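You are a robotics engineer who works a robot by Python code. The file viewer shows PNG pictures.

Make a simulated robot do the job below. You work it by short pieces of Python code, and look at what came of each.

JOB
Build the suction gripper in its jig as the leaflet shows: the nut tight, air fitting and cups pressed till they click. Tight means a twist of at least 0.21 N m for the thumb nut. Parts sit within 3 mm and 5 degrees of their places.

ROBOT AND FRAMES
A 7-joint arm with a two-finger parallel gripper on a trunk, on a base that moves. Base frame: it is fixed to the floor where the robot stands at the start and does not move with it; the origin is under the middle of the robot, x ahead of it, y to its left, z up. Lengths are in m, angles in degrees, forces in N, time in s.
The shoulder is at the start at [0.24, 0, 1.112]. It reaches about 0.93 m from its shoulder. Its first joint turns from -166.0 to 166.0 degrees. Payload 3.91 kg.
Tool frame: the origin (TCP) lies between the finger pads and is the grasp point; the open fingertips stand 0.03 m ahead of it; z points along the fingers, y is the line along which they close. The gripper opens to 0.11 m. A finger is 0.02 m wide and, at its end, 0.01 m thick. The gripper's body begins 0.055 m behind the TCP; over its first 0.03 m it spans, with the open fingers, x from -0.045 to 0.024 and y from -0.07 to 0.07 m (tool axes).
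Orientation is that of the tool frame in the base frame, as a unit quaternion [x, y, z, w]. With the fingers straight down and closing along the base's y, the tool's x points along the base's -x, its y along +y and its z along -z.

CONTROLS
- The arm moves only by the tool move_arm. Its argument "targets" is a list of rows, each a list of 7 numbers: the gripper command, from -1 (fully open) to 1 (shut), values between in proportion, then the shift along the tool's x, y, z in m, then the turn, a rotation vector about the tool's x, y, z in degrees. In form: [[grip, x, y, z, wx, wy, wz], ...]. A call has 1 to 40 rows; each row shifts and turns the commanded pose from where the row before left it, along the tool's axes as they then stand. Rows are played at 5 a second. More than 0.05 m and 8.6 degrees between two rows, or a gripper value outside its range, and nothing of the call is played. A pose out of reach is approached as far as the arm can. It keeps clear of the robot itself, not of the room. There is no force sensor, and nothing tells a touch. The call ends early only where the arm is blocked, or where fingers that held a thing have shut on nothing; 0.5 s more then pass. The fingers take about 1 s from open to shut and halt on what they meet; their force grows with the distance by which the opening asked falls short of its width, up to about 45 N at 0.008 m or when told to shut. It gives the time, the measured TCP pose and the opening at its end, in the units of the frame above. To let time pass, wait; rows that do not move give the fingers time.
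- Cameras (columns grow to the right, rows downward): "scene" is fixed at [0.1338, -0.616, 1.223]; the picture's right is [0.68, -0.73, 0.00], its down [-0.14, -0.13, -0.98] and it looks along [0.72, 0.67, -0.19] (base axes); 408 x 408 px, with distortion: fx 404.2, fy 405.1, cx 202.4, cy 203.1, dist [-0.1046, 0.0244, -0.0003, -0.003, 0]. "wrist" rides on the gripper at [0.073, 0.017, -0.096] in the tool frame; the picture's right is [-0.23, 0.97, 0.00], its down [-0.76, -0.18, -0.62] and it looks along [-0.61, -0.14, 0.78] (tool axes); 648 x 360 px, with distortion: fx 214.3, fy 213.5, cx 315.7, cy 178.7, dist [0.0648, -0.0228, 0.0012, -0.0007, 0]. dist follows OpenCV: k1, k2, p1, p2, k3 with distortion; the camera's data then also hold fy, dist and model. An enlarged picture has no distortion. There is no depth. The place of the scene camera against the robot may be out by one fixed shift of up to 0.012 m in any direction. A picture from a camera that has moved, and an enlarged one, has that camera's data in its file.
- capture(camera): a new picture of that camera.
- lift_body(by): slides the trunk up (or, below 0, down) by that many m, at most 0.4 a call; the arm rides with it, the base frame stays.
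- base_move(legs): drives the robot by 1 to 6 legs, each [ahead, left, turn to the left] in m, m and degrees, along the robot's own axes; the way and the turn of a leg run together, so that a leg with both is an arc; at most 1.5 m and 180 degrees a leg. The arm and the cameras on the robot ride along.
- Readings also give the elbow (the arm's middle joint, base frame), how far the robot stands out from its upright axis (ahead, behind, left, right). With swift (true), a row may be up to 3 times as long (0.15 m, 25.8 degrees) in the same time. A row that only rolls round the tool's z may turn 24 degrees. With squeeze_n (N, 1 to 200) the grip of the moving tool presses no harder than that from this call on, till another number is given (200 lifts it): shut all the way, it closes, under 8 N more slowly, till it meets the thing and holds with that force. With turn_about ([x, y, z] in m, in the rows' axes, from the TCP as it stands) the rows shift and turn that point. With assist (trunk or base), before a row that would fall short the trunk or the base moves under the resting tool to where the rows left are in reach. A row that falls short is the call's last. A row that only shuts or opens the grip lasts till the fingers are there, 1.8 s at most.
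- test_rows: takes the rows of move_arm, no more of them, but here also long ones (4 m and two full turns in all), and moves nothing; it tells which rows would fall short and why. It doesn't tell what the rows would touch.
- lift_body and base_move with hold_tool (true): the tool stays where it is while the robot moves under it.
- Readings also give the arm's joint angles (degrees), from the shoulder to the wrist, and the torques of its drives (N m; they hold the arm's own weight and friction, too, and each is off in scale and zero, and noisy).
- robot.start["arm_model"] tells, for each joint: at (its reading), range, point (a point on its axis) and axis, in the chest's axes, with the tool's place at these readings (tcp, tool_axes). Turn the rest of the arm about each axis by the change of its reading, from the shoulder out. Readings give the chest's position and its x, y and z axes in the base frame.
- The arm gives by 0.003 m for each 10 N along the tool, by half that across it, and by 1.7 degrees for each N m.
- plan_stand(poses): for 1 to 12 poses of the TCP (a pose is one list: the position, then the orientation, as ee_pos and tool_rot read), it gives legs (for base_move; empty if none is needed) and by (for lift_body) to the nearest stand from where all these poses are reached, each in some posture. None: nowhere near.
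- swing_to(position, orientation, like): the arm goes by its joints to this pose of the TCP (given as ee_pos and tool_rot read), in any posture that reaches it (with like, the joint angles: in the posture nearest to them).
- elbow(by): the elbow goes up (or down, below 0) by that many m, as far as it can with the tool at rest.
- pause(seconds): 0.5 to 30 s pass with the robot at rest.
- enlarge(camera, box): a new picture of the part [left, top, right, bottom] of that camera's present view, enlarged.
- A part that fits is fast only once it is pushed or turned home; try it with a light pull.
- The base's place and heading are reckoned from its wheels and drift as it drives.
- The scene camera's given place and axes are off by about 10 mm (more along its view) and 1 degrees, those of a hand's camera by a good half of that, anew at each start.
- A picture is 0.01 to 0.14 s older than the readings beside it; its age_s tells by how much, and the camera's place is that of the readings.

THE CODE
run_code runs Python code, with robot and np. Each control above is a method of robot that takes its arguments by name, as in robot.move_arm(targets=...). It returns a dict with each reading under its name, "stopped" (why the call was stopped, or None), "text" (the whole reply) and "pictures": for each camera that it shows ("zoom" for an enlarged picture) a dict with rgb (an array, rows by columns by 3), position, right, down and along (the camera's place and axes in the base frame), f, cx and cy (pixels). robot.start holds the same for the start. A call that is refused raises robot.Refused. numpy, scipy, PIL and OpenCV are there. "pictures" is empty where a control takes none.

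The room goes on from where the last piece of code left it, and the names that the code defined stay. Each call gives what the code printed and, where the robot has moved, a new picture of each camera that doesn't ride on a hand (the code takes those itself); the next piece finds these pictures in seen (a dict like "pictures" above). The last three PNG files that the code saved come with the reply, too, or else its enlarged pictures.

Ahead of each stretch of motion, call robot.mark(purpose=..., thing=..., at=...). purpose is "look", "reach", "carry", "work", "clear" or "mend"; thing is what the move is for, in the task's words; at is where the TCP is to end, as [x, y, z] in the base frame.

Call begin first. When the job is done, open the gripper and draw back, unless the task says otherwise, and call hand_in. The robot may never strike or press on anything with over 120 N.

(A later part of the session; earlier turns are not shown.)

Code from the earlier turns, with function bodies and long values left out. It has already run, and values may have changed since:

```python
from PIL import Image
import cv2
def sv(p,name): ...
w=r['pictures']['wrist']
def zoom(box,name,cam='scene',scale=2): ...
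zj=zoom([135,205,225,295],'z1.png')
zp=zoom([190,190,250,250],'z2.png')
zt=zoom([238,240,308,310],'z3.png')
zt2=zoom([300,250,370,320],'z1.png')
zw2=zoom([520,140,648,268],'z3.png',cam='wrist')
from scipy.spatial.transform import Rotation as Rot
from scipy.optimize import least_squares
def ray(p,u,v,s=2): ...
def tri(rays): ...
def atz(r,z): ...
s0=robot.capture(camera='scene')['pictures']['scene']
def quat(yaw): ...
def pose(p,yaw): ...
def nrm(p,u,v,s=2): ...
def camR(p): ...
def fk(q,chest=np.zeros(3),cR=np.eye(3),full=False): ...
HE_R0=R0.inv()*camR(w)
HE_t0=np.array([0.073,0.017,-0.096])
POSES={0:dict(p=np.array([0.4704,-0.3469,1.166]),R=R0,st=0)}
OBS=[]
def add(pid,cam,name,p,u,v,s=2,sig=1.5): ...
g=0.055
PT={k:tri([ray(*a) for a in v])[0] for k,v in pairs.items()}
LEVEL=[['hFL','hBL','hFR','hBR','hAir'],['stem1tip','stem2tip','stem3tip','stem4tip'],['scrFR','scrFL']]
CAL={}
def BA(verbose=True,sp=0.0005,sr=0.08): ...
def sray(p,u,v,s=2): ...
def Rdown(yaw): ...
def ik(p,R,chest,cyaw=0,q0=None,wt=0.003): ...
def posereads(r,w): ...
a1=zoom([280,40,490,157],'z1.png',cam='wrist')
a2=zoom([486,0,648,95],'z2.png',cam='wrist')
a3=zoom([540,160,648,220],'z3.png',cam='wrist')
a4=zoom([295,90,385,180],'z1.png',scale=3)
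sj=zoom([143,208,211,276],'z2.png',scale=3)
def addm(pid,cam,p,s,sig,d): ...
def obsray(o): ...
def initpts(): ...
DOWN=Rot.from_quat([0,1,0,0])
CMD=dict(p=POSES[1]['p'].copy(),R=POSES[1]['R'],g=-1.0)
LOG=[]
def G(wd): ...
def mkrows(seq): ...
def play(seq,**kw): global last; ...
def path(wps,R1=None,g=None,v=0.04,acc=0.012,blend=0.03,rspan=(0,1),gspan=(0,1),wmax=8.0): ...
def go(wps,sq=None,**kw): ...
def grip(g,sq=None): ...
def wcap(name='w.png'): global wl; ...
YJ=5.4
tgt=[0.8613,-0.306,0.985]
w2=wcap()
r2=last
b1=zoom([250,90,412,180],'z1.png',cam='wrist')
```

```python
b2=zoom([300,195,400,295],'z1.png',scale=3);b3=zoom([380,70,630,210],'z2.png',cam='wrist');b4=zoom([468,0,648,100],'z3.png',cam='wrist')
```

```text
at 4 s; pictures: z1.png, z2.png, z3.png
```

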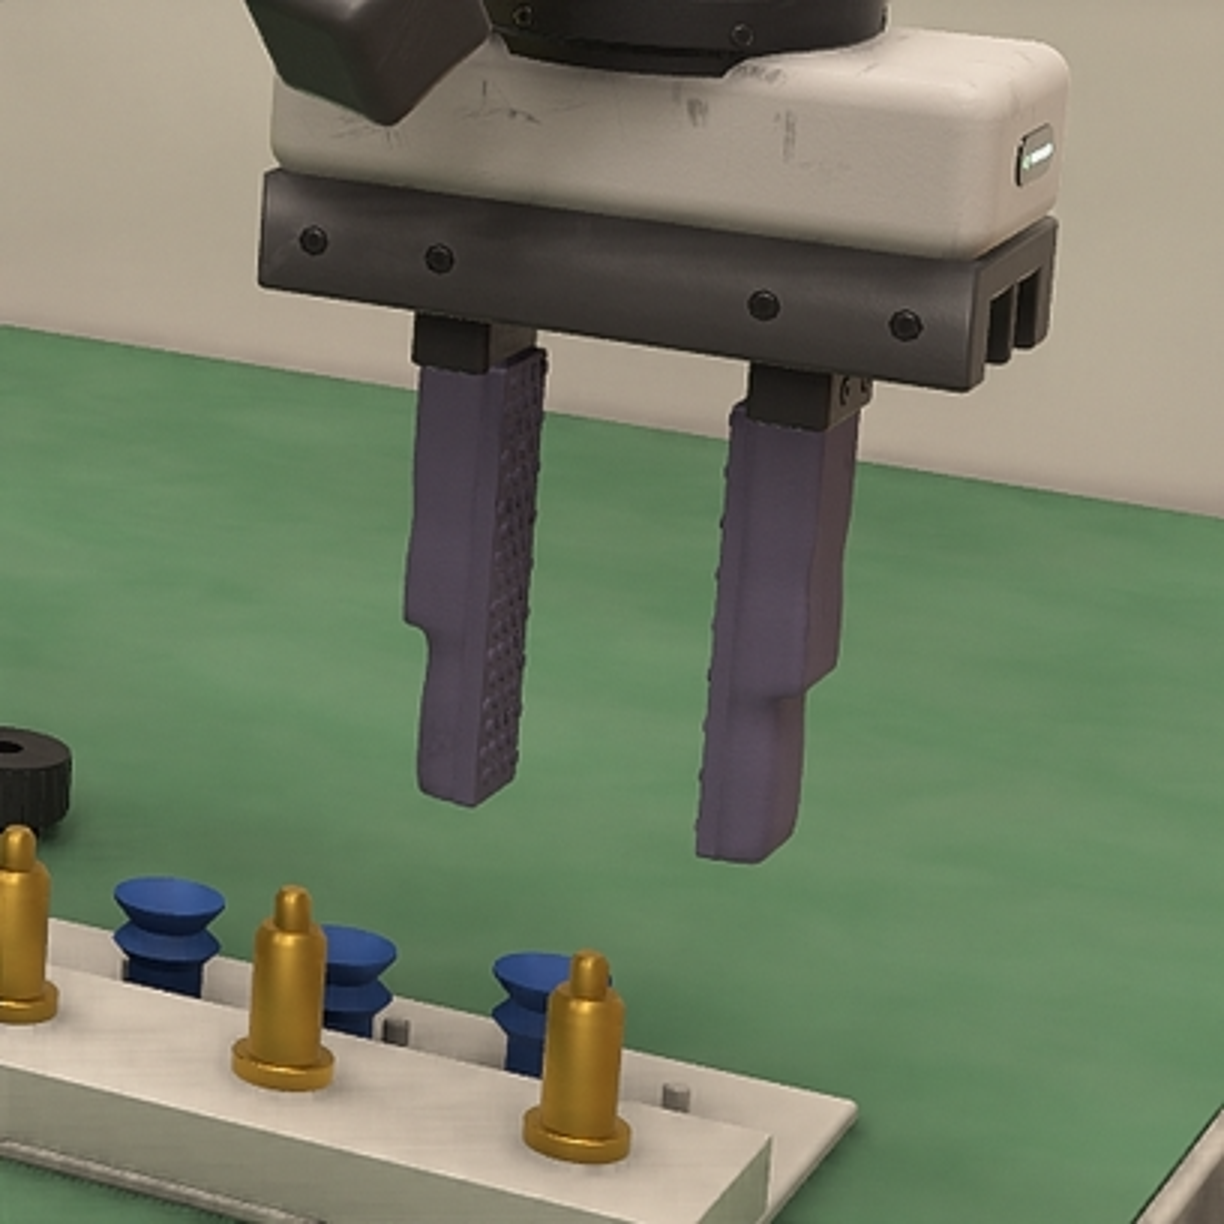

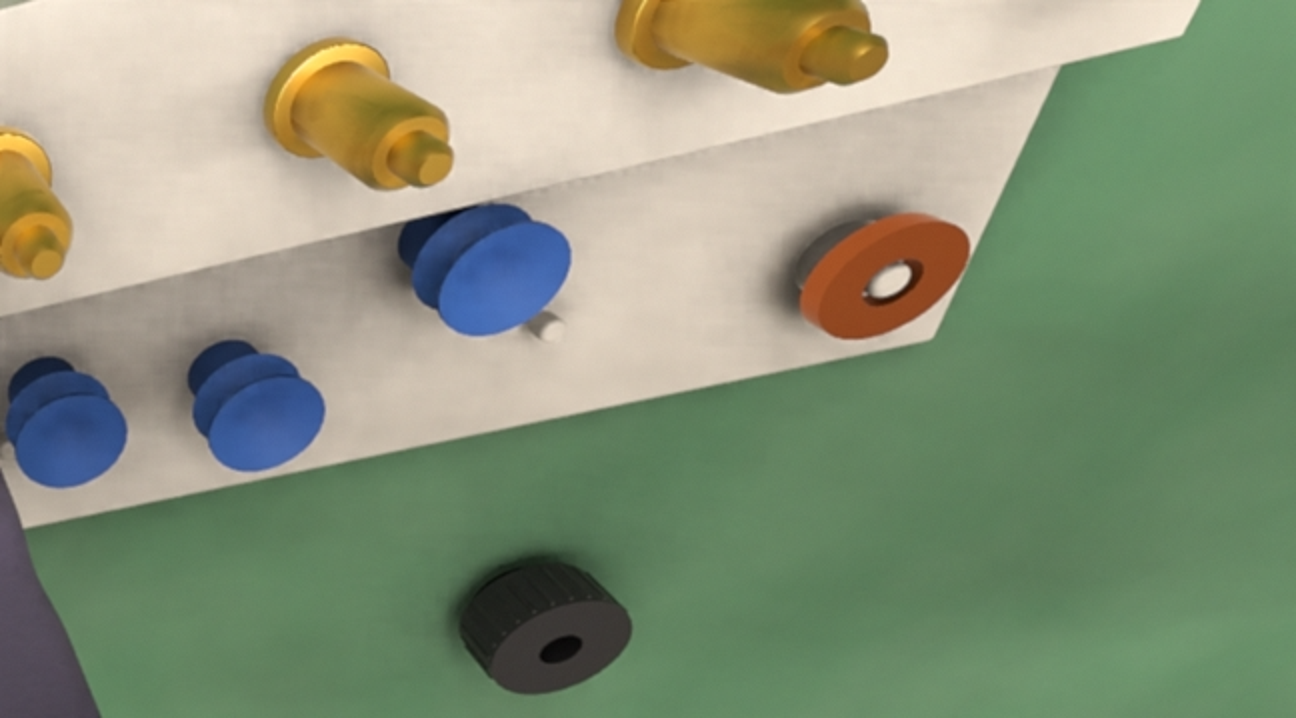

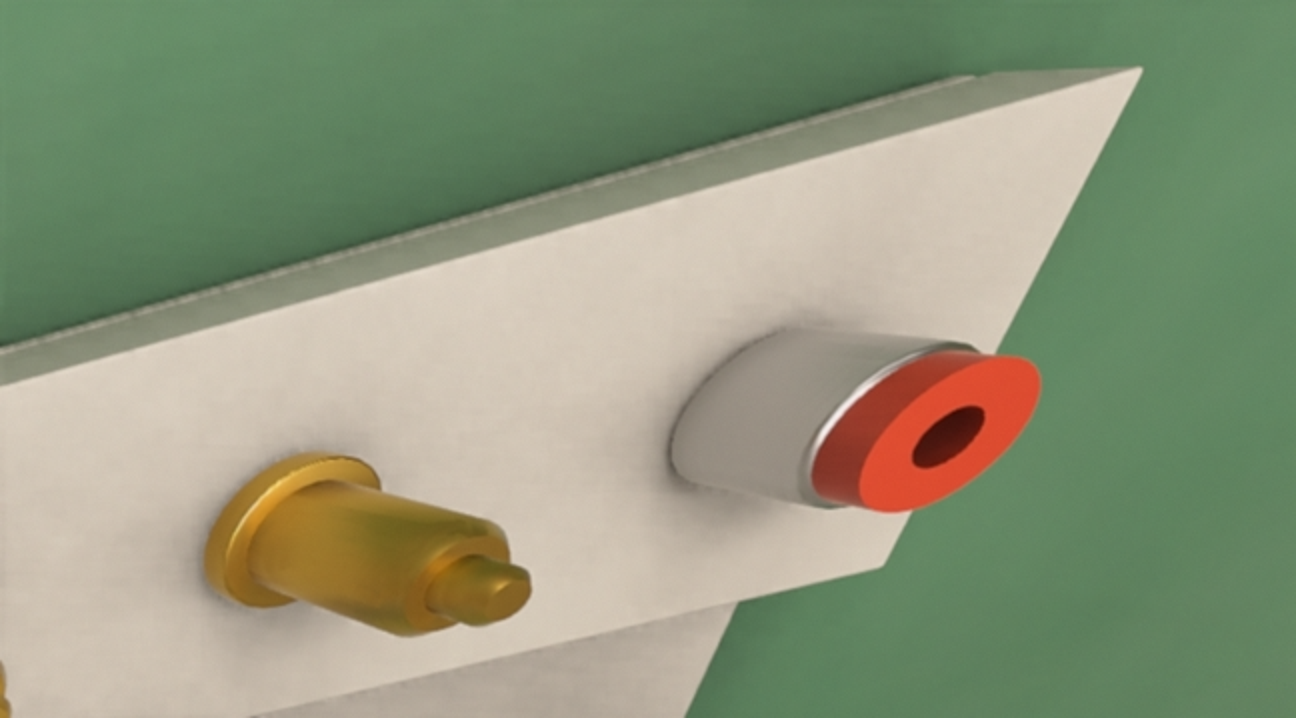

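```python
def avgpose(r,w):
    Rc=camR(w)*HE_R0.inv(); pc=np.array(w['position'])-Rc.apply(HE_t0)
    pf,Rf=fk(r['joint angles'],np.array(r['chest position']),np.array(r['chest axes']).T)
    return dict(p=(np.array(r['ee_pos'])+pc)*0.4+pf*0.2,R=Rot.concatenate([Rc,Rot.from_quat(r['tool_rot']),Rot.from_matrix(Rf)]).mean(),st=1)
POSES[2]=avgpose(r2,w2);g2=0.0172
addm(2,'w',b1,2,2,{'stem4tip':(539,386),'stem3tip':(1083,255),'traycornertop':(241,78),'tr4':(388,484),'pin4':(648,623),('F',1,-g2):(296,473),('F',-1,-g2):(367,663),('F',1,g2):(738,380)})
addm(2,'w',b3,2,2,{'stem2tip':(435,169),'stem1tip':(868,60),'tr3':(1182,35),'washer':(890,281),'nut':(561,649),'cup1':(504.5,278),'cup2':(266.5,423.5)})
addm(2,'w',b1,2,3,{'cup3':(1122,530.5)})
addm(2,'w',b4,2,2.5,{'stem1tip':(509,597),'tr2':(1143,67),'tr3':(882,567),'air':(949,437)})
addm(1,'w',a1,2,2.5,dict(cup1=(735,430),cup2=(611,534),cup3=(489,556),cup4=(380,621)))
addm(1,'s',zt2,2,2.5,dict(cup2=(159.5,236),cup3=(322,281),cup4=(525,309)));addm(1,'s',zt,2,2,dict(cup1=(657,341),nut=(713,207)))
addm(2,'s',b2,3,2,{'T3':(313,240),'T2':(439,258),'T1':(763,305),'T0':(905,325),('F',1,g2):(473,807),('F',-1,g2):(514,778),('F',1,-g2):(696,855)})
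initpts();LEVEL.append(['cup1','cup2','cup3','cup4']);BA(sp=0.0005)
```

```text
HE [ 1.6787 -0.8242  5.1359] [-0.156   0.269   0.0048] sd [0.3705 0.2677 0.6056] [0.0816 0.1391 0.0953]
SC [  4.2051  11.2159 -12.9582] [-0.1824 -0.2382  0.661 ] F [-0.1726  0.8378 -0.059 ]
st 0 [-0.0035  0.0002  0.      0.     -0.0001  0.0026]
pose 0 [-0.    0.    0.01] [ 0. -0.  0.]
pose 1 [ 0.09 -0.19 -0.38] [ 0.01  0.02 -0.05]
pose 2 [-0.09  0.18  0.39] [-0.02 -0.01  0.04]
T0 [ 0.0237 -0.0459 -0.0643] [0.4 0.3 0.6]
T1 [ 0.0236 -0.0251 -0.0643] [0.4 0.2 0.6]
T2 [ 0.0236  0.0253 -0.0642] [0.5 0.3 0.6]
T3 [ 0.0241  0.0458 -0.0644] [0.6 0.4 0.6]
air [ 0.8378 -0.1086  0.9186] [0.7 0.8 0.8]
cBL [0.8786 0.243  0.9092] [1.5 2.  1. ]
cFL [0.8229 0.2377 0.9092] [1.4 1.9 1. ]
cFR [0.8359 0.1009 0.9092] [1.1 1.4 1. ]
cR2 [0.8733 0.1045 0.9092] [1.1 1.4 1. ]
cR3 [0.8898 0.1243 0.9092] [1.2 1.5 1. ]
cup1 [ 0.8823 -0.1744  0.904 ] [0.7 0.7 0.9]
cup2 [ 0.9055 -0.2084  0.904 ] [0.8 0.6 0.9]
cup3 [ 0.9045 -0.2429  0.904 ] [0.8 0.6 0.9]
cup4 [ 0.9179 -0.277   0.904 ] [1.  0.7 0.9]
hAir [0.854  0.1187 0.9093] [1.1 1.4 1. ]
hBL [0.8698 0.2282 0.9092] [1.5 2.  1. ]
hBR [0.8765 0.1526 0.9093] [1.2 1.6 1. ]
hFL [0.834  0.2248 0.9092] [1.4 1.9 1. ]
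hFR [0.8409 0.1494 0.9093] [1.1 1.5 1. ]
nut [ 0.9793 -0.1301  0.8971] [1.7 1.3 1.2]
pBL [1.2331 0.346  0.8977] [3.2 3.6 1.6]
pBR [1.2365 0.3101 0.8978] [3.1 3.4 1.6]
pC [1.1971 0.3247 0.8977] [2.9 3.4 1.6]
pFR [1.161  0.3034 0.8977] [2.7 3.2 1.6]
pcBL [1.2456 0.3573 0.8977] [3.2 3.7 1.6]
pcBR [1.2512 0.302  0.8977] [3.2 3.3 1.6]
pcFR [1.148  0.2923 0.8977] [2.6 3.1 1.6]
pin4 [ 0.9213 -0.2995  0.888 ] [0.7 0.5 0.9]
plateFLhole [1.1582 0.3395 0.8977] [3.1 3.6 1.6]
scrBR [0.9093 0.0846 0.8909] [1.2 1.4 1. ]
scrFL [0.8047 0.2579 0.8909] [1.7 2.2 1. ]
scrFR [0.8221 0.077  0.8909] [1.  1.3 1. ]
stem1tip [ 0.8436 -0.1583  0.9312] [0.6 0.6 0.8]
stem2tip [ 0.8498 -0.2077  0.9312] [0.6 0.5 0.8]
stem3tip [ 0.856  -0.257   0.9312] [0.5 0.5 0.8]
stem4tip [ 0.862  -0.3065  0.9312] [0.5 0.4 0.8]
studtop [0.8547 0.1882 0.9335] [3.7 4.  2. ]
tr2 [ 0.8107 -0.0867  0.8971] [0.7 0.8 0.8]
tr3 [ 0.8599 -0.0807  0.8971] [0.7 0.8 0.8]
tr4 [ 0.89   -0.3282  0.8971] [0.6 0.5 0.8]
traycornertop [ 0.8407 -0.334   0.8972] [0.5 0.5 0.8]
washer [ 0.8978 -0.1008  0.8948] [0.8 0.9 1. ]
rms 0.40143345917015705
at 4 s; pictures: none, as the robot has not moved
```

```python
p,R=CAL['PP'][2];print(p,(Rot.from_matrix(R)*DOWN.inv()).as_rotvec(degrees=True))
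CMD.update(p=p.copy(),R=Rot.from_matrix(R))
ZG=0.9355
tgt=[*PT['stem4tip'][:2],ZG]
robot.mark(purpose='reach',thing='first stem',at=list(map(float,tgt)))
go([tgt],R1=Rdown(YJ),acc=0.008)
grip(1,sq=25)
wcap(None);posereads(last,wl)
c1=zoom([250,110,412,200],'z1.png',cam='wrist');c2=zoom([300,215,400,315],'z2.png',scale=2)
```

```text
[ 0.8627 -0.3067  0.9848] [ 0.1255 -0.0494  5.1256]
t 5.7 cmd [ 0.862  -0.3065  0.9355] err [-1.8 -1.6 -0.3] [0.11 0.12 0.22] w 0.0344 stop None
  q [-4.6, 93.5, 88.2, 110.6, 86.0, 90.6, 68.5] tq [-1.58, 11.33, -8.48, -0.59, -0.04, -0.03, 0.2] elb [0.93 0.05 1.13] ch [0.4648 0.053  1.1122]
t 7.3 cmd [ 0.862  -0.3065  0.9355] err [-1.7 -1.4 -0.4] [-0.13  0.22  0.22] w 0.0106 stop None
  q [-4.8, 93.3, 88.1, 110.6, 86.0, 90.4, 68.7] tq [-0.6, 11.37, -8.62, -1.11, -0.07, 0.15, 0.13] elb [0.93 0.05 1.13] ch [0.4647 0.053  1.1122]
ee [ 0.8603 -0.3079  0.9351] [-0.11  0.23  5.62]
cam [ 0.8614 -0.3078  0.9358] [-0.22  0.23  5.66]
fk [ 0.8612 -0.3072  0.9352] [-0.13  0.3   5.6 ]
at 7 s; pictures: scene, z1.png, z2.png
```

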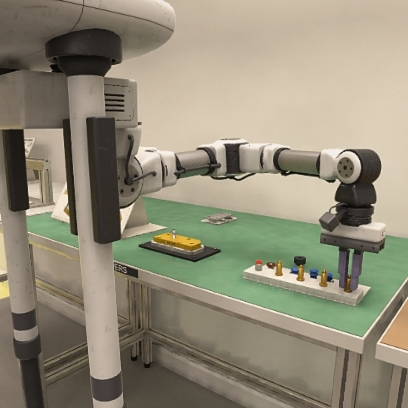

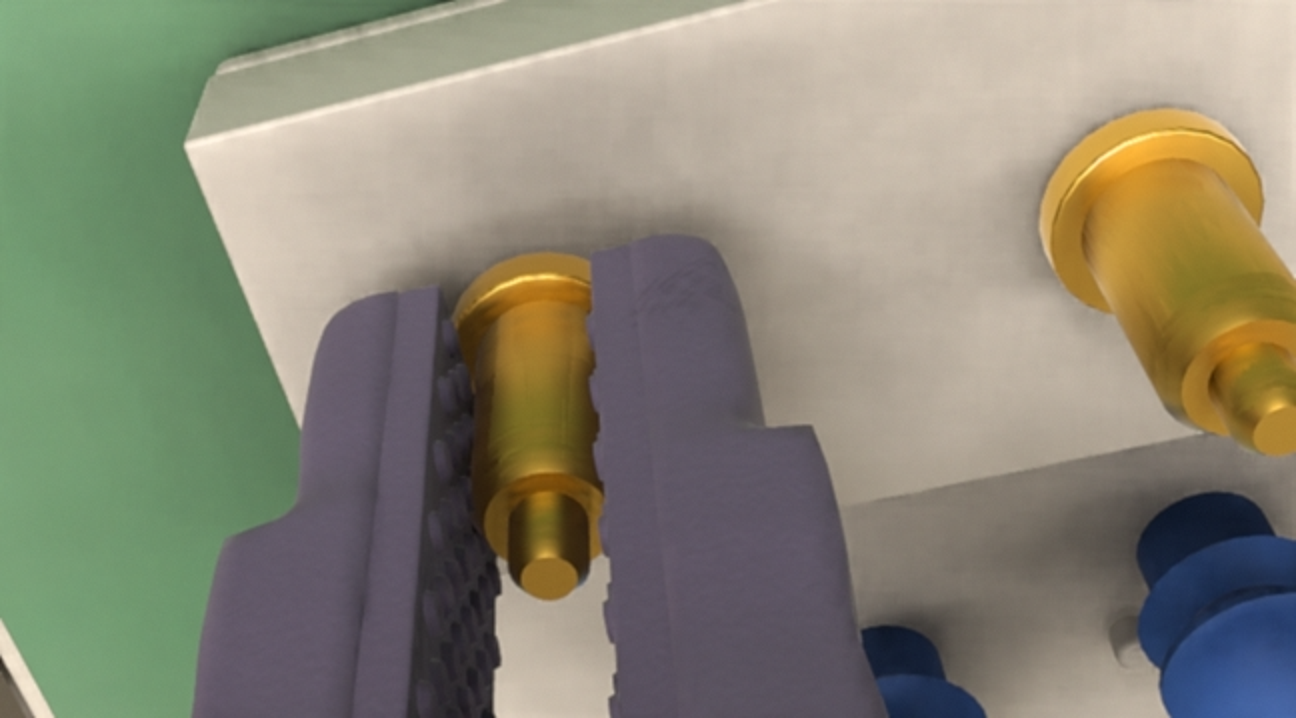

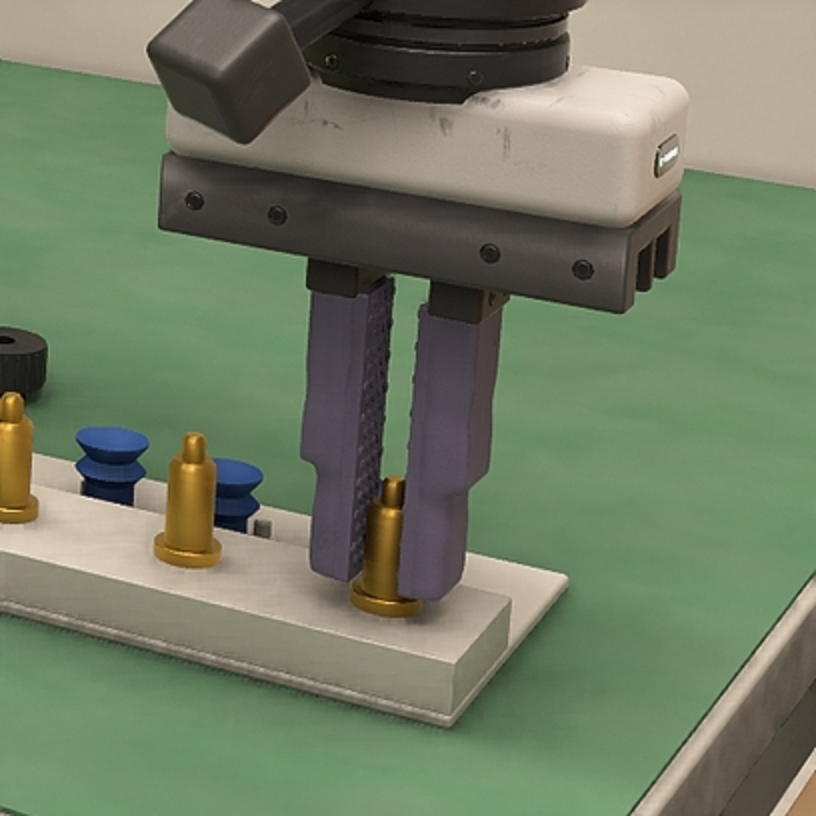

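```python
POSES[3]=avgpose(last,wl)
addm(3,'w',c1,2,2,{'stem3tip':(1277,430),'traycornertop':(185,146),('F',1,-0.0053):(439,287),('F',1,0.0053):(591,252)})
addm(3,'s',c2,2,1.5,{'T3':(194,201),'T2':(277,215),'T1':(490,253),'T0':(583,270)})
h=PT['hBL']
seq=path([[0.862,-0.3065,1.005],[0.895,0.0,1.012],[h[0],h[1],1.008],[h[0],h[1],0.974]],v=0.045,acc=0.01,blend=0.025)
print(len(seq),robot.test_rows(targets=mkrows(seq))['text'])
robot.mark(purpose='carry',thing='first stem',at=[float(h[0]),float(h[1]),0.948])
play(seq)
wcap();posereads(last,wl)
d1=zoom([230,80,392,170],'z1.png',cam='wrist');d2=zoom([135,175,215,255],'z2.png',scale=3)
```

```text
18 every row is in reach
t 11.4 cmd [0.8698 0.2282 0.974 ] err [-3.5  0.9 -0.5] [-0.13  0.22  0.22] w 0.0106 stop None
  q [-96.2, 92.8, 79.4, 132.1, 80.5, 96.1, 138.0] tq [-0.84, 8.68, -7.48, -1.65, -0.04, 0.0, 0.19] elb [0.56 0.41 1.14] ch [0.4647 0.053  1.1118]
ee [0.8663 0.2291 0.9735] [-0.11  0.23  5.62]
cam [0.8675 0.228  0.9723] [-0.14  0.24  5.51]
fk [0.8664 0.2293 0.9738] [-0.12  0.29  5.52]
at 11 s; pictures: scene, w.png, z1.png, z2.png
```

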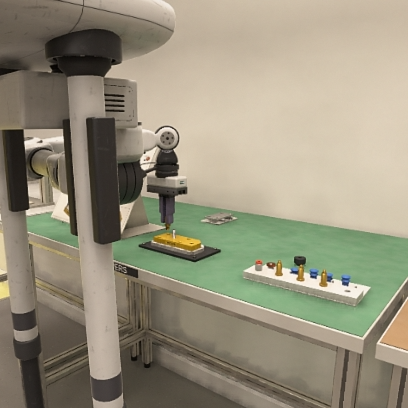

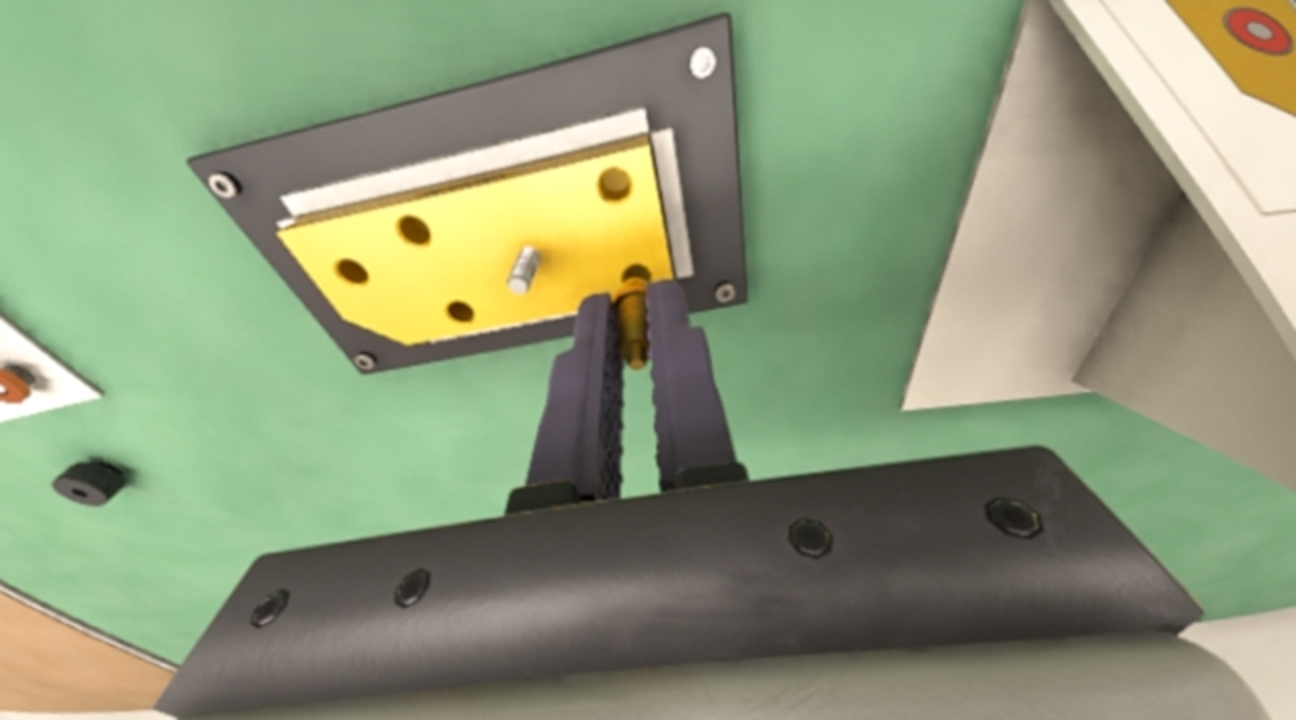

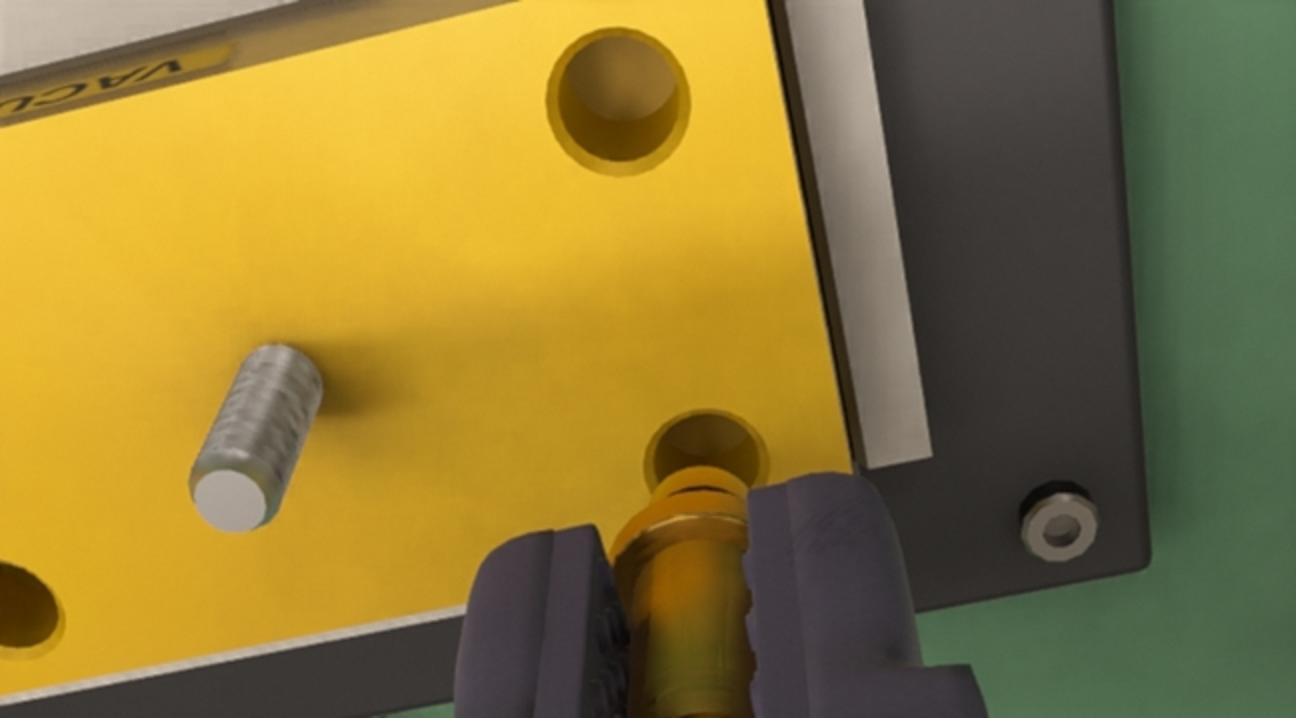

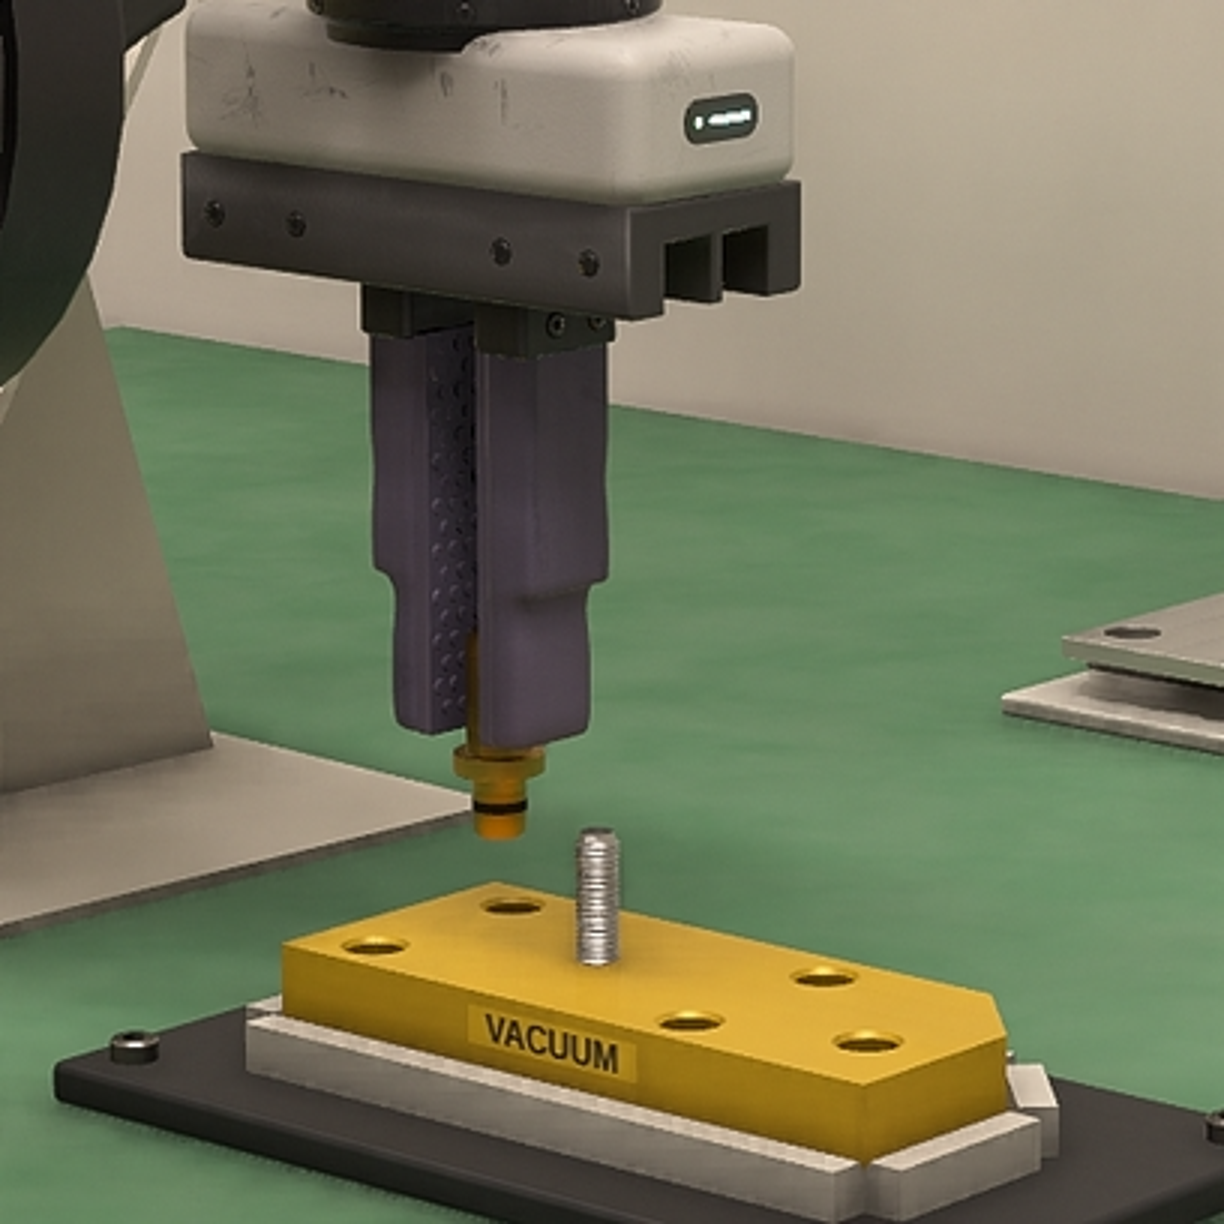

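```python
POSES[4]=avgpose(last,wl)
d3=zoom([85,75,301,195],'z1.png',cam='wrist');d4=zoom([250,0,430,100],'z2.png',cam='wrist');d5=zoom([264,128,372,188],'z3.png',cam='wrist')
```

```text
at 11 s; pictures: z1.png, z2.png, z3.png
```

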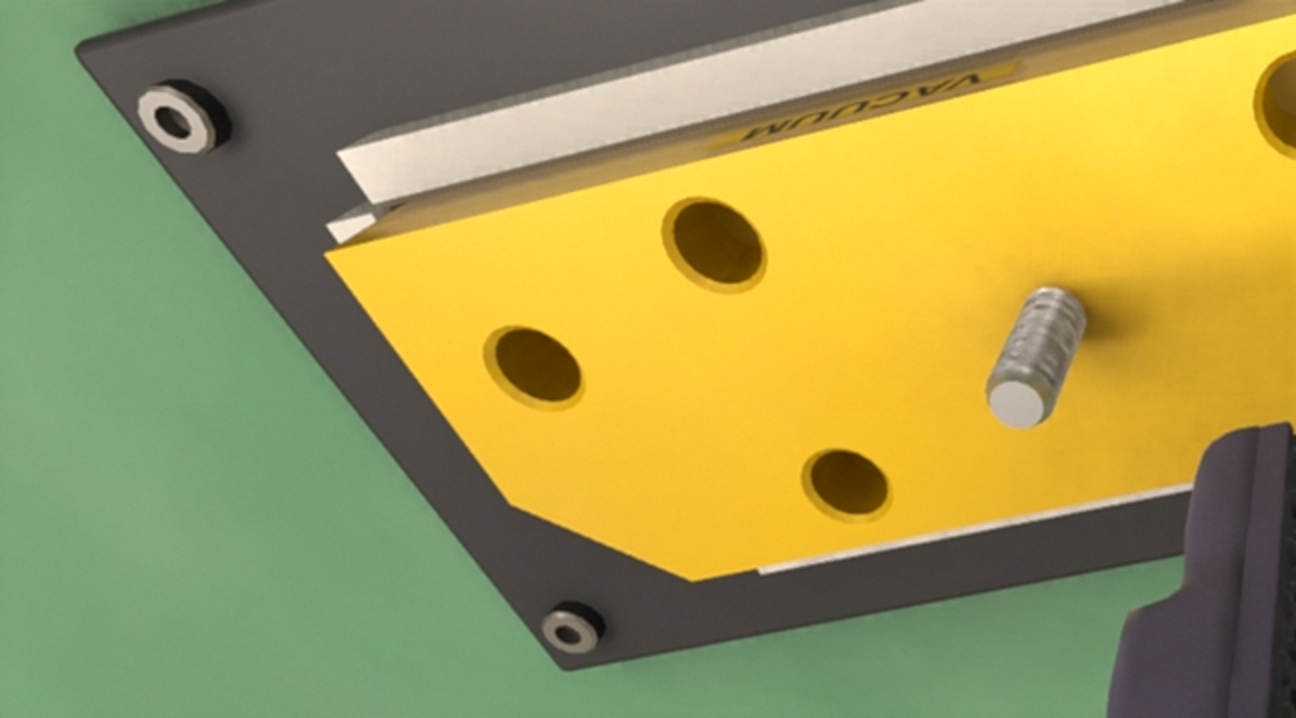

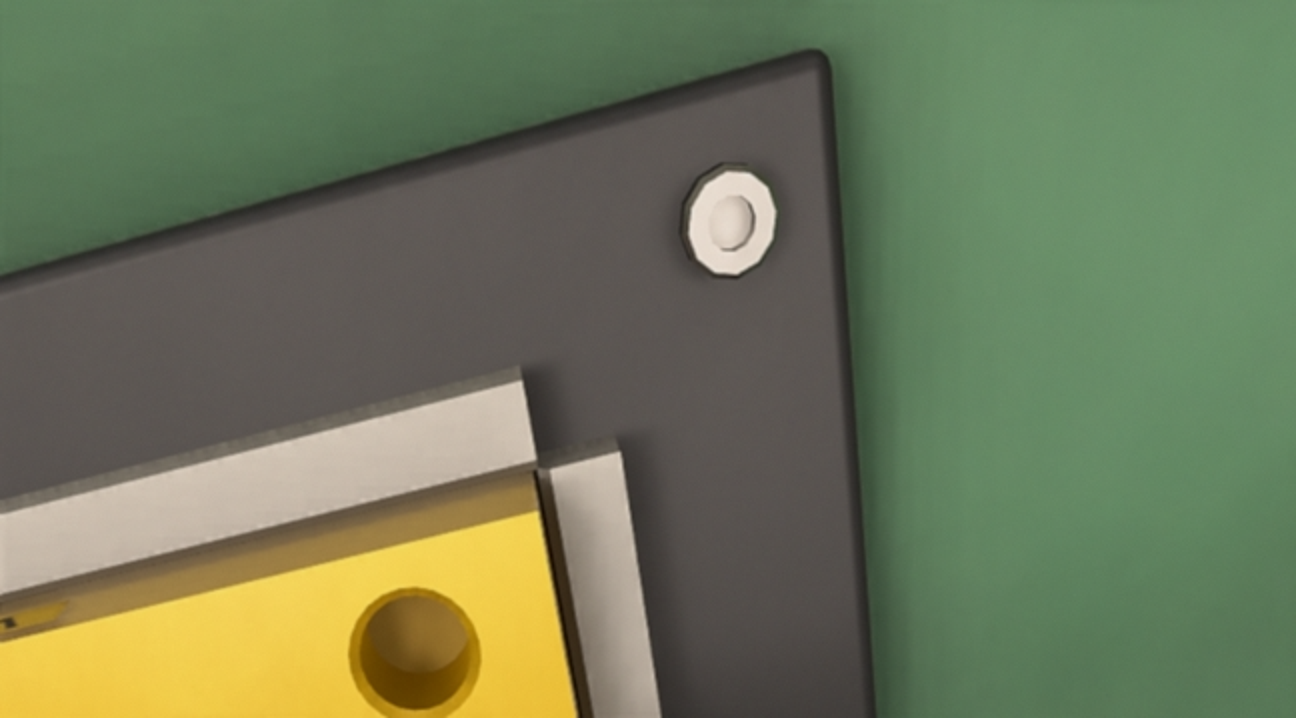

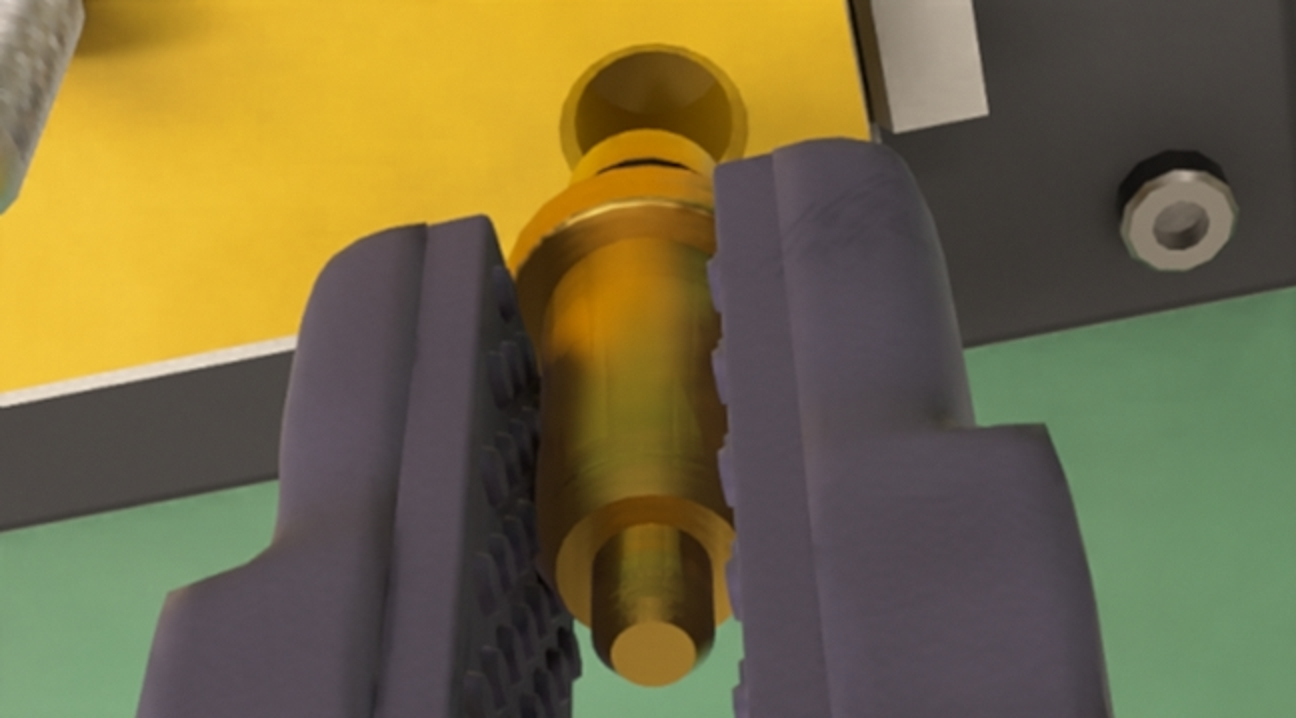

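```python
addm(4,'w',d1,2,2,dict(hFL=(618.5,102),studtop=(229.5,501)))
addm(4,'w',d5,2,4,dict(hBL=(654,124)))
addm(4,'w',d3,2,1.5,dict(hFR=(714.5,245),hAir=(534.5,368),hBR=(846,486),cFR=(324,253),cR2=(510,503),cR3=(692,581),scrFR=(174,120),scrBR=(570,633)))
addm(4,'w',d4,2,2,dict(scrFL=(732,223),cFL=(539,512)))
addm(4,'s',d2,3,2,{'T3':(214,213),'T2':(295,224),'T1':(501,251),'T0':(588,262),('F',1,0.0053):(431,734)})
addm(1,'s',sj,3,2,dict(studtop=(558,383)))
BA(sp=0.0005)
def proj(X,p,pose=None,s=2):
    X=np.atleast_2d(X)
    if pose is None: c=(X-CAL['St'])@CAL['SR']
    else: c=((X-pose[0])@pose[1]-CAL['Ht'])@CAL['HR']
    xy=c[:,:2]/c[:,2:]
    if 'dist' in p:
        K=np.array([[p['f'],0,p['cx']],[0,p['fy'],p['cy']],[0,0,1]])
        uv=cv2.projectPoints(c,np.zeros(3),np.zeros(3),K,np.array(p['dist']))[0][:,0]
    else: uv=xy*p['f']+[p['cx'],p['cy']]
    return (uv+0.5)*s-0.5
TOOL=(np.zeros(3),np.eye(3))
def wray(p,u,v,pose=TOOL,s=2):
    d=pose[1]@CAL['HR']@np.append(nrm(p,u,v,s),1);return pose[0]+pose[1]@CAL['Ht'],d/np.linalg.norm(d)
P3=CAL['PP'][3];P4=CAL['PP'][4]
tt=P3[1].T@(PT['stem4tip']-P3[0]);print('tip in tool from pick',tt,'seen',atz(wray(d5,653,654),tt[2]),atz(wray(c1,549,578),tt[2]))
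print('P4',P4[0],(Rot.from_matrix(P4[1])*DOWN.inv()).as_rotvec(degrees=True))
def s2tool(p,u,v,pose,s=3):
    o,d=sray(p,u,v,s);o=pose[1].T@(o-pose[0]);d=pose[1].T@d;return o-d*o[1]/d[1]
print('bottom',s2tool(d2,500,834,P4),'collar',s2tool(d2,499.5,768,P4))
```

```text
HE [ 1.6786 -0.9058  5.094 ] [-0.209   0.2717  0.0404] sd [0.2816 0.1849 0.5516] [0.0579 0.1111 0.0651]
SC [  3.5918  11.498  -12.8379] [-0.1609 -0.2221  0.6027] F [-0.1836  0.8705 -0.0584]
st 0 [-0.0036  0.0005  0.0001 -0.     -0.      0.0021]
pose 0 [-0.    0.    0.03] [0. 0. 0.]
pose 1 [ 0.13 -0.36 -0.37] [-0.    0.01 -0.09]
pose 2 [0.02 0.02 0.26] [-0.04 -0.03  0.02]
pose 3 [-0.    0.2   0.01] [ 0.06  0.01 -0.01]
pose 4 [-0.16  0.11  0.07] [-0.    0.    0.02]
T0 [ 0.0237 -0.046  -0.0644] [0.3 0.2 0.5]
T1 [ 0.0237 -0.0252 -0.0643] [0.3 0.2 0.5]
T2 [ 0.0237  0.0252 -0.0643] [0.5 0.2 0.5]
T3 [ 0.0241  0.0457 -0.0645] [0.5 0.3 0.5]
air [ 0.8382 -0.1086  0.9184] [0.4 0.5 0.7]
cBL [0.8798 0.2439 0.909 ] [0.9 1.  0.7]
cFL [0.8243 0.2391 0.909 ] [0.5 0.5 0.7]
cFR [0.8366 0.1014 0.909 ] [0.5 0.4 0.6]
cR2 [0.8741 0.1049 0.909 ] [0.5 0.4 0.6]
cR3 [0.8906 0.1245 0.9092] [0.5 0.5 0.7]
cup1 [ 0.8826 -0.1745  0.9038] [0.5 0.5 0.7]
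cup2 [ 0.9058 -0.2086  0.9038] [0.6 0.4 0.7]
cup3 [ 0.9048 -0.243   0.9038] [0.6 0.4 0.7]
cup4 [ 0.9181 -0.2771  0.9038] [0.9 0.6 0.7]
hAir [0.8548 0.1193 0.9091] [0.5 0.4 0.6]
hBL [0.871  0.2292 0.909 ] [0.6 0.5 0.7]
hBR [0.8777 0.1534 0.9091] [0.5 0.5 0.7]
hFL [0.8353 0.226  0.909 ] [0.5 0.5 0.7]
hFR [0.842  0.1502 0.9091] [0.5 0.5 0.6]
nut [ 0.9799 -0.1302  0.8969] [1.5 1.1 1.1]
pBL [1.2354 0.347  0.8973] [1.9 2.1 1.2]
pBR [1.2387 0.311  0.8974] [1.9 1.9 1.2]
pC [1.1992 0.3257 0.8973] [1.8 1.9 1.2]
pFR [1.163  0.3044 0.8973] [1.7 1.8 1.2]
pcBL [1.248  0.3583 0.8973] [2.  2.1 1.2]
pcBR [1.2535 0.3028 0.8973] [2.  1.9 1.2]
pcFR [1.15   0.2933 0.8973] [1.6 1.8 1.2]
pin4 [ 0.9215 -0.2997  0.8878] [0.6 0.4 0.7]
plateFLhole [1.1605 0.3407 0.8973] [2.3 2.3 1.2]
scrBR [0.9103 0.0851 0.8907] [0.5 0.5 0.7]
scrFL [0.8063 0.2595 0.8907] [0.5 0.5 0.7]
scrFR [0.8225 0.0771 0.8908] [0.5 0.4 0.6]
stem1tip [ 0.8439 -0.1583  0.931 ] [0.4 0.4 0.6]
stem2tip [ 0.8501 -0.2078  0.9311] [0.4 0.4 0.6]
stem3tip [ 0.8562 -0.2572  0.931 ] [0.4 0.3 0.6]
stem4tip [ 0.8621 -0.3066  0.931 ] [0.4 0.3 0.6]
studtop [0.8566 0.1897 0.9331] [0.5 0.5 0.7]
tr2 [ 0.8111 -0.0866  0.897 ] [0.4 0.4 0.6]
tr3 [ 0.8603 -0.0806  0.897 ] [0.4 0.5 0.6]
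tr4 [ 0.8901 -0.3284  0.8969] [0.5 0.4 0.6]
traycornertop [ 0.8409 -0.3341  0.897 ] [0.4 0.3 0.6]
washer [ 0.8983 -0.1008  0.8946] [0.6 0.5 0.8]
rms 0.4163003467770248
tip in tool from pick [-0.0013  0.0008  0.0044] seen [-0.0015  0.      0.0044] [-0.0013 -0.      0.0044]
P4 [0.8666 0.2288 0.9732] [-0.1289  0.2564  5.569 ]
bottom [-0.0015  0.      0.0499] collar [-0.0015  0.      0.0374]
at 11 s; pictures: none, as the robot has not moved
```

```python
from scipy.ndimage import map_coordinates,gaussian_filter
def wzoom_at(X,pose,wd=108):
    u,v=proj(X,w,pose,1)[0];ht=wd*360/648
    l=np.clip(u-wd/2,0,648-wd);t=np.clip(v-ht/2,0,360-ht)
    return robot.enlarge(camera='wrist',box=[int(l),int(t),int(l)+wd,int(int(t)+ht)])['pictures']['zoom']
def szoom_at(X,wd=68):
    u,v=proj(X,s0,None,1)[0]
    l=int(np.clip(u-wd/2,0,408-wd));t=int(np.clip(v-wd/2,0,408-wd))
    return robot.enlarge(camera='scene',box=[l,t,l+wd,t+wd])['pictures']['zoom']
def rect(z,pose,C,half,res=0.0001):
    n=int(half/res);a=np.arange(-n,n+1)*res;gx,gy=np.meshgrid(a,a,indexing='ij')
    X=np.c_[gx.ravel()+C[0],gy.ravel()+C[1],np.full(gx.size,C[2])]
    uv=proj(X,z,pose,1).astype(np.float32).reshape(2*n+1,2*n+1,2)
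    return cv2.remap(z['rgb'],uv[...,0],uv[...,1],cv2.INTER_CUBIC,borderMode=cv2.BORDER_REPLICATE),n
def fitcirc(z,pose,C,rads,search=0.0025,res=0.0001,cap=8):
    im,n=rect(z,pose,C,max(rads)+search+0.001,res);f=gaussian_filter(im.astype(float),(1,1,0))
    gi,gj=np.gradient(f,axis=(0,1));th=np.linspace(0,2*np.pi,72,endpoint=False);m=int(search/res)
    oi,oj=np.meshgrid(np.arange(-m,m+1),np.arange(-m,m+1),indexing='ij');S=np.zeros(oi.shape)
    for t in th:
        gr=np.linalg.norm(gi*np.cos(t)+gj*np.sin(t),axis=2);gr=gr/(gr+cap)
        for r_ in rads: S+=map_coordinates(gr,[n+oi+r_/res*np.cos(t),n+oj+r_/res*np.sin(t)],order=1)
    S/=len(th)*len(rads);k=np.unravel_index(S.argmax(),S.shape);d=np.array([oi[k],oj[k]],float)
    vis=cv2.resize(im,(200,200));sc=200/im.shape[0]
    for r_ in rads:
        for t in th[::3]: cv2.circle(vis,(int((n+d[1]+.5+r_/res*np.sin(t))*sc),int((n+d[0]+.5+r_/res*np.cos(t))*sc)),1,(255,0,255),-1)
    return np.array([C[0]+d[0]*res,C[1]+d[1]*res,C[2]]),S.max(),vis
PT['scrBL']=atz(wray(d5,1179,225,P4),0.8907)
for nme,rs in [('hFL',np.arange(.0060,.0072,.0002)),('hAir',np.arange(.0060,.0072,.0002)),('studtop',np.arange(.0024,.0034,.0002)),('scrBL',np.arange(.0016,.0024,.0002)),('scrBL',np.arange(.0036,.0048,.0002)),('scrFR',np.arange(.0016,.0024,.0002)),('scrFR',np.arange(.0036,.0048,.0002))]:
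    z=wzoom_at(PT[nme],P4)
    o=[(r_,)+fitcirc(z,P4,PT[nme],[r_],0.001)[:2] for r_ in rs];b=max(o,key=lambda a:a[2]);print(nme,round(b[0],4),(b[1]-PT[nme])*1000,np.round([a[2] for a in o],2))
```

```text
hFL 0.0064 [0.1 0.  0. ] [0.5  0.67 0.77 0.42 0.32 0.28]
hAir 0.0064 [ 0.3 -0.1  0. ] [0.54 0.64 0.68 0.4  0.33 0.29]
studtop 0.003 [0.1 0.  0. ] [0.33 0.38 0.58 0.77 0.66]
scrBL 0.0022 [0.1 0.1 0. ] [0.44 0.47 0.64 0.71]
scrBL 0.0044 [-0.4 -0.1  0. ] [0.47 0.65 0.67 0.64 0.72 0.54]
scrFR 0.0022 [ 0.2 -0.4  0. ] [0.55 0.58 0.83 0.87]
scrFR 0.004 [ 0.2 -0.4  0. ] [0.54 0.77 0.8  0.57 0.7  0.55]
at 11 s; pictures: 060_zoom.png, 061_zoom.png, 062_zoom.png
```

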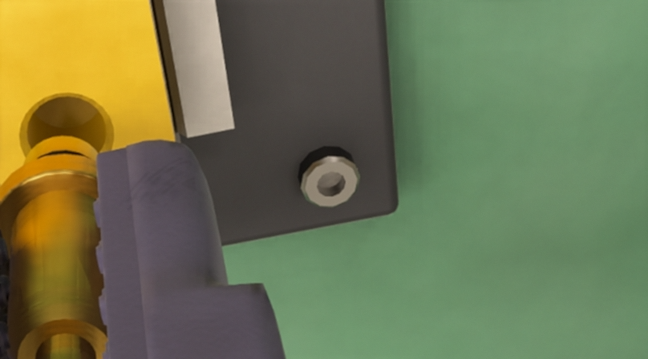

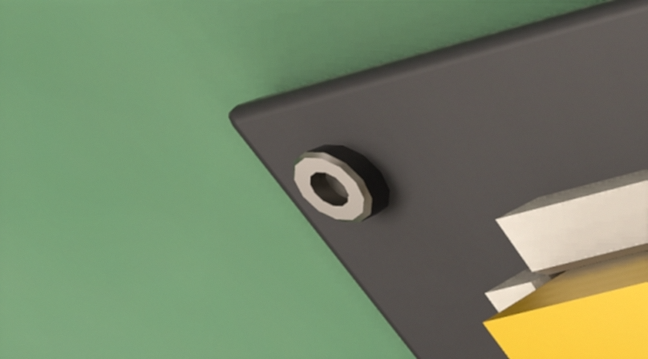

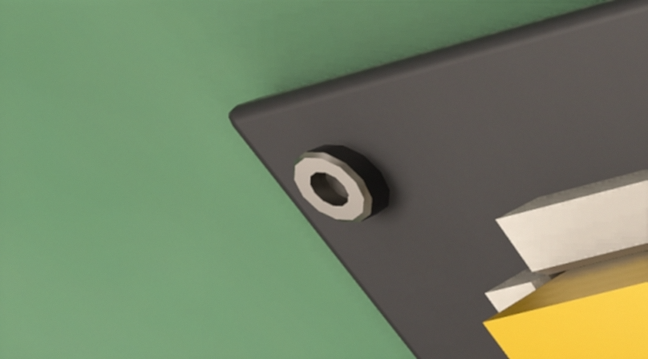

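```python
RAD={n:[0.00635] for n in ['hFL','hFR','hBL','hBR','hAir']};RAD.update({n:[0.00215,0.0039] for n in ['scrFL','scrFR','scrBL','scrBR']});RAD['studtop']=[0.00305]
def montage(vs,name='m.png'):
    Image.fromarray(np.hstack(vs)).resize((130*len(vs),130)).save(name)
def rv(R): return np.round((Rot.from_matrix(R)*DOWN.inv()).as_rotvec(degrees=True),2)
def tilt(R): return np.round(np.degrees([R[0,2],R[1,2],np.arctan2(-R[1,0],-R[0,0])]),2)
def locate(names,addba=False,thr=0.5,show=True):
    wcap(None);A=avgpose(last,wl);pose=(A['p'],A['R'].as_matrix());ob=[];vs=[]
    for n in names:
        u,v=proj(PT[n],w,pose,1)[0]
        if not(8<u<640 and 8<v<352): continue
        z=wzoom_at(PT[n],pose);C,sc,vis=fitcirc(z,pose,PT[n],RAD[n]);vs.append(vis)
        if sc>thr: ob.append((n,z,proj(C,z,pose,2)[0],sc))
    def f(x):
        ps=(A['p']+x[:3],(Rot.from_rotvec(x[3:])*A['R']).as_matrix())
        return np.r_[np.concatenate([(proj(PT[n],z,ps,2)[0]-uv)/2.5 for n,z,uv,_ in ob]+[[]]),x[:3]/0.0005,x[3:]/np.radians(0.07)]
    S=least_squares(f,np.zeros(6),x_scale=0.001,loss='soft_l1',f_scale=2);x=S.x
    pose=(A['p']+x[:3],(Rot.from_rotvec(x[3:])*A['R']).as_matrix())
    print('loc',pose[0],'tilt/yaw',tilt(pose[1]),'vs read',np.round(x[:3]*1000,1),'vs cmd',np.round((pose[0]-CMD['p'])*1000,1),[(o[0],round(float(o[3]),2),round(float(np.linalg.norm(S.fun[2*i:2*i+2])),1)) for i,o in enumerate(ob)])
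    if vs: montage(vs)
    if addba:
        k=max(POSES)+1;POSES[k]=A
        for i,(n,z,uv,sc) in enumerate(ob):
            if np.linalg.norm(S.fun[2*i:2*i+2])<4: add(k,'w',n,z,*uv,2,2)
    return pose
SCR=['scrFL','scrFR','scrBL','scrBR']
P=locate(SCR+['hFL','hFR','hBR','hAir','studtop'])
CMD.update(p=P[0].copy(),R=Rot.from_matrix(P[1]))
off=np.array([-0.0015,0,0.0499])
def tcp_for(X,off,R=None): return np.array(X)-(Rdown(YJ) if R is None else R).apply(off)
tgt=tcp_for(PT['hBL']+[0,0,0.002],off)
go([tgt],R1=Rdown(YJ),acc=0.005)
P=locate(SCR+['hFL','hFR','hBR','hAir','studtop'])
print('bottom-hole',(P[0]+P[1]@off-PT['hBL'])*1000)
e1=zoom([140,195,208,263],'z2.png',scale=2)
```

```text
loc [0.8666 0.2287 0.9729] tilt/yaw [-0.26 -0.08  5.53] vs read [-0.2 -0.  -0.2] vs cmd [-3.2  0.5 -1.1] [('scrFL', 0.81, 0.3), ('scrFR', 0.85, 0.2), ('scrBL', 0.72, 0.4), ('scrBR', 0.66, 1.6), ('hFL', 0.78, 0.4), ('hFR', 0.75, 0.6), ('hBR', 0.65, 0.9), ('hAir', 0.68, 0.6), ('studtop', 0.75, 0.1)]
t 12.2 cmd [0.8695 0.229  0.9609] err [ 0.1  0.1 -0.8] [ 0.23 -0.1  -0.01] w 0.0106 stop None
  q [-95.9, 92.1, 81.4, 132.4, 82.8, 95.0, 137.7] tq [-1.73, 8.65, -7.24, -1.13, -0.04, 0.06, 0.26] elb [0.56 0.41 1.13] ch [0.4647 0.053  1.1118]
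loc [0.8693 0.2281 0.9599] tilt/yaw [0.08 0.25 5.51] vs read [-0.5 -1.  -0.3] vs cmd [-0.2 -0.9 -1. ] [('scrFL', 0.81, 0.1), ('scrFR', 0.84, 0.1), ('scrBL', 0.73, 0.7), ('scrBR', 0.65, 1.6), ('hFL', 0.78, 0.6), ('hFR', 0.74, 0.3), ('hBR', 0.65, 1.0), ('hAir', 0.7, 0.4), ('studtop', 0.76, 0.1)]
bottom-hole [-0.137  -0.6748  1.0209]
at 12 s; pictures: scene, m.png, z2.png
```

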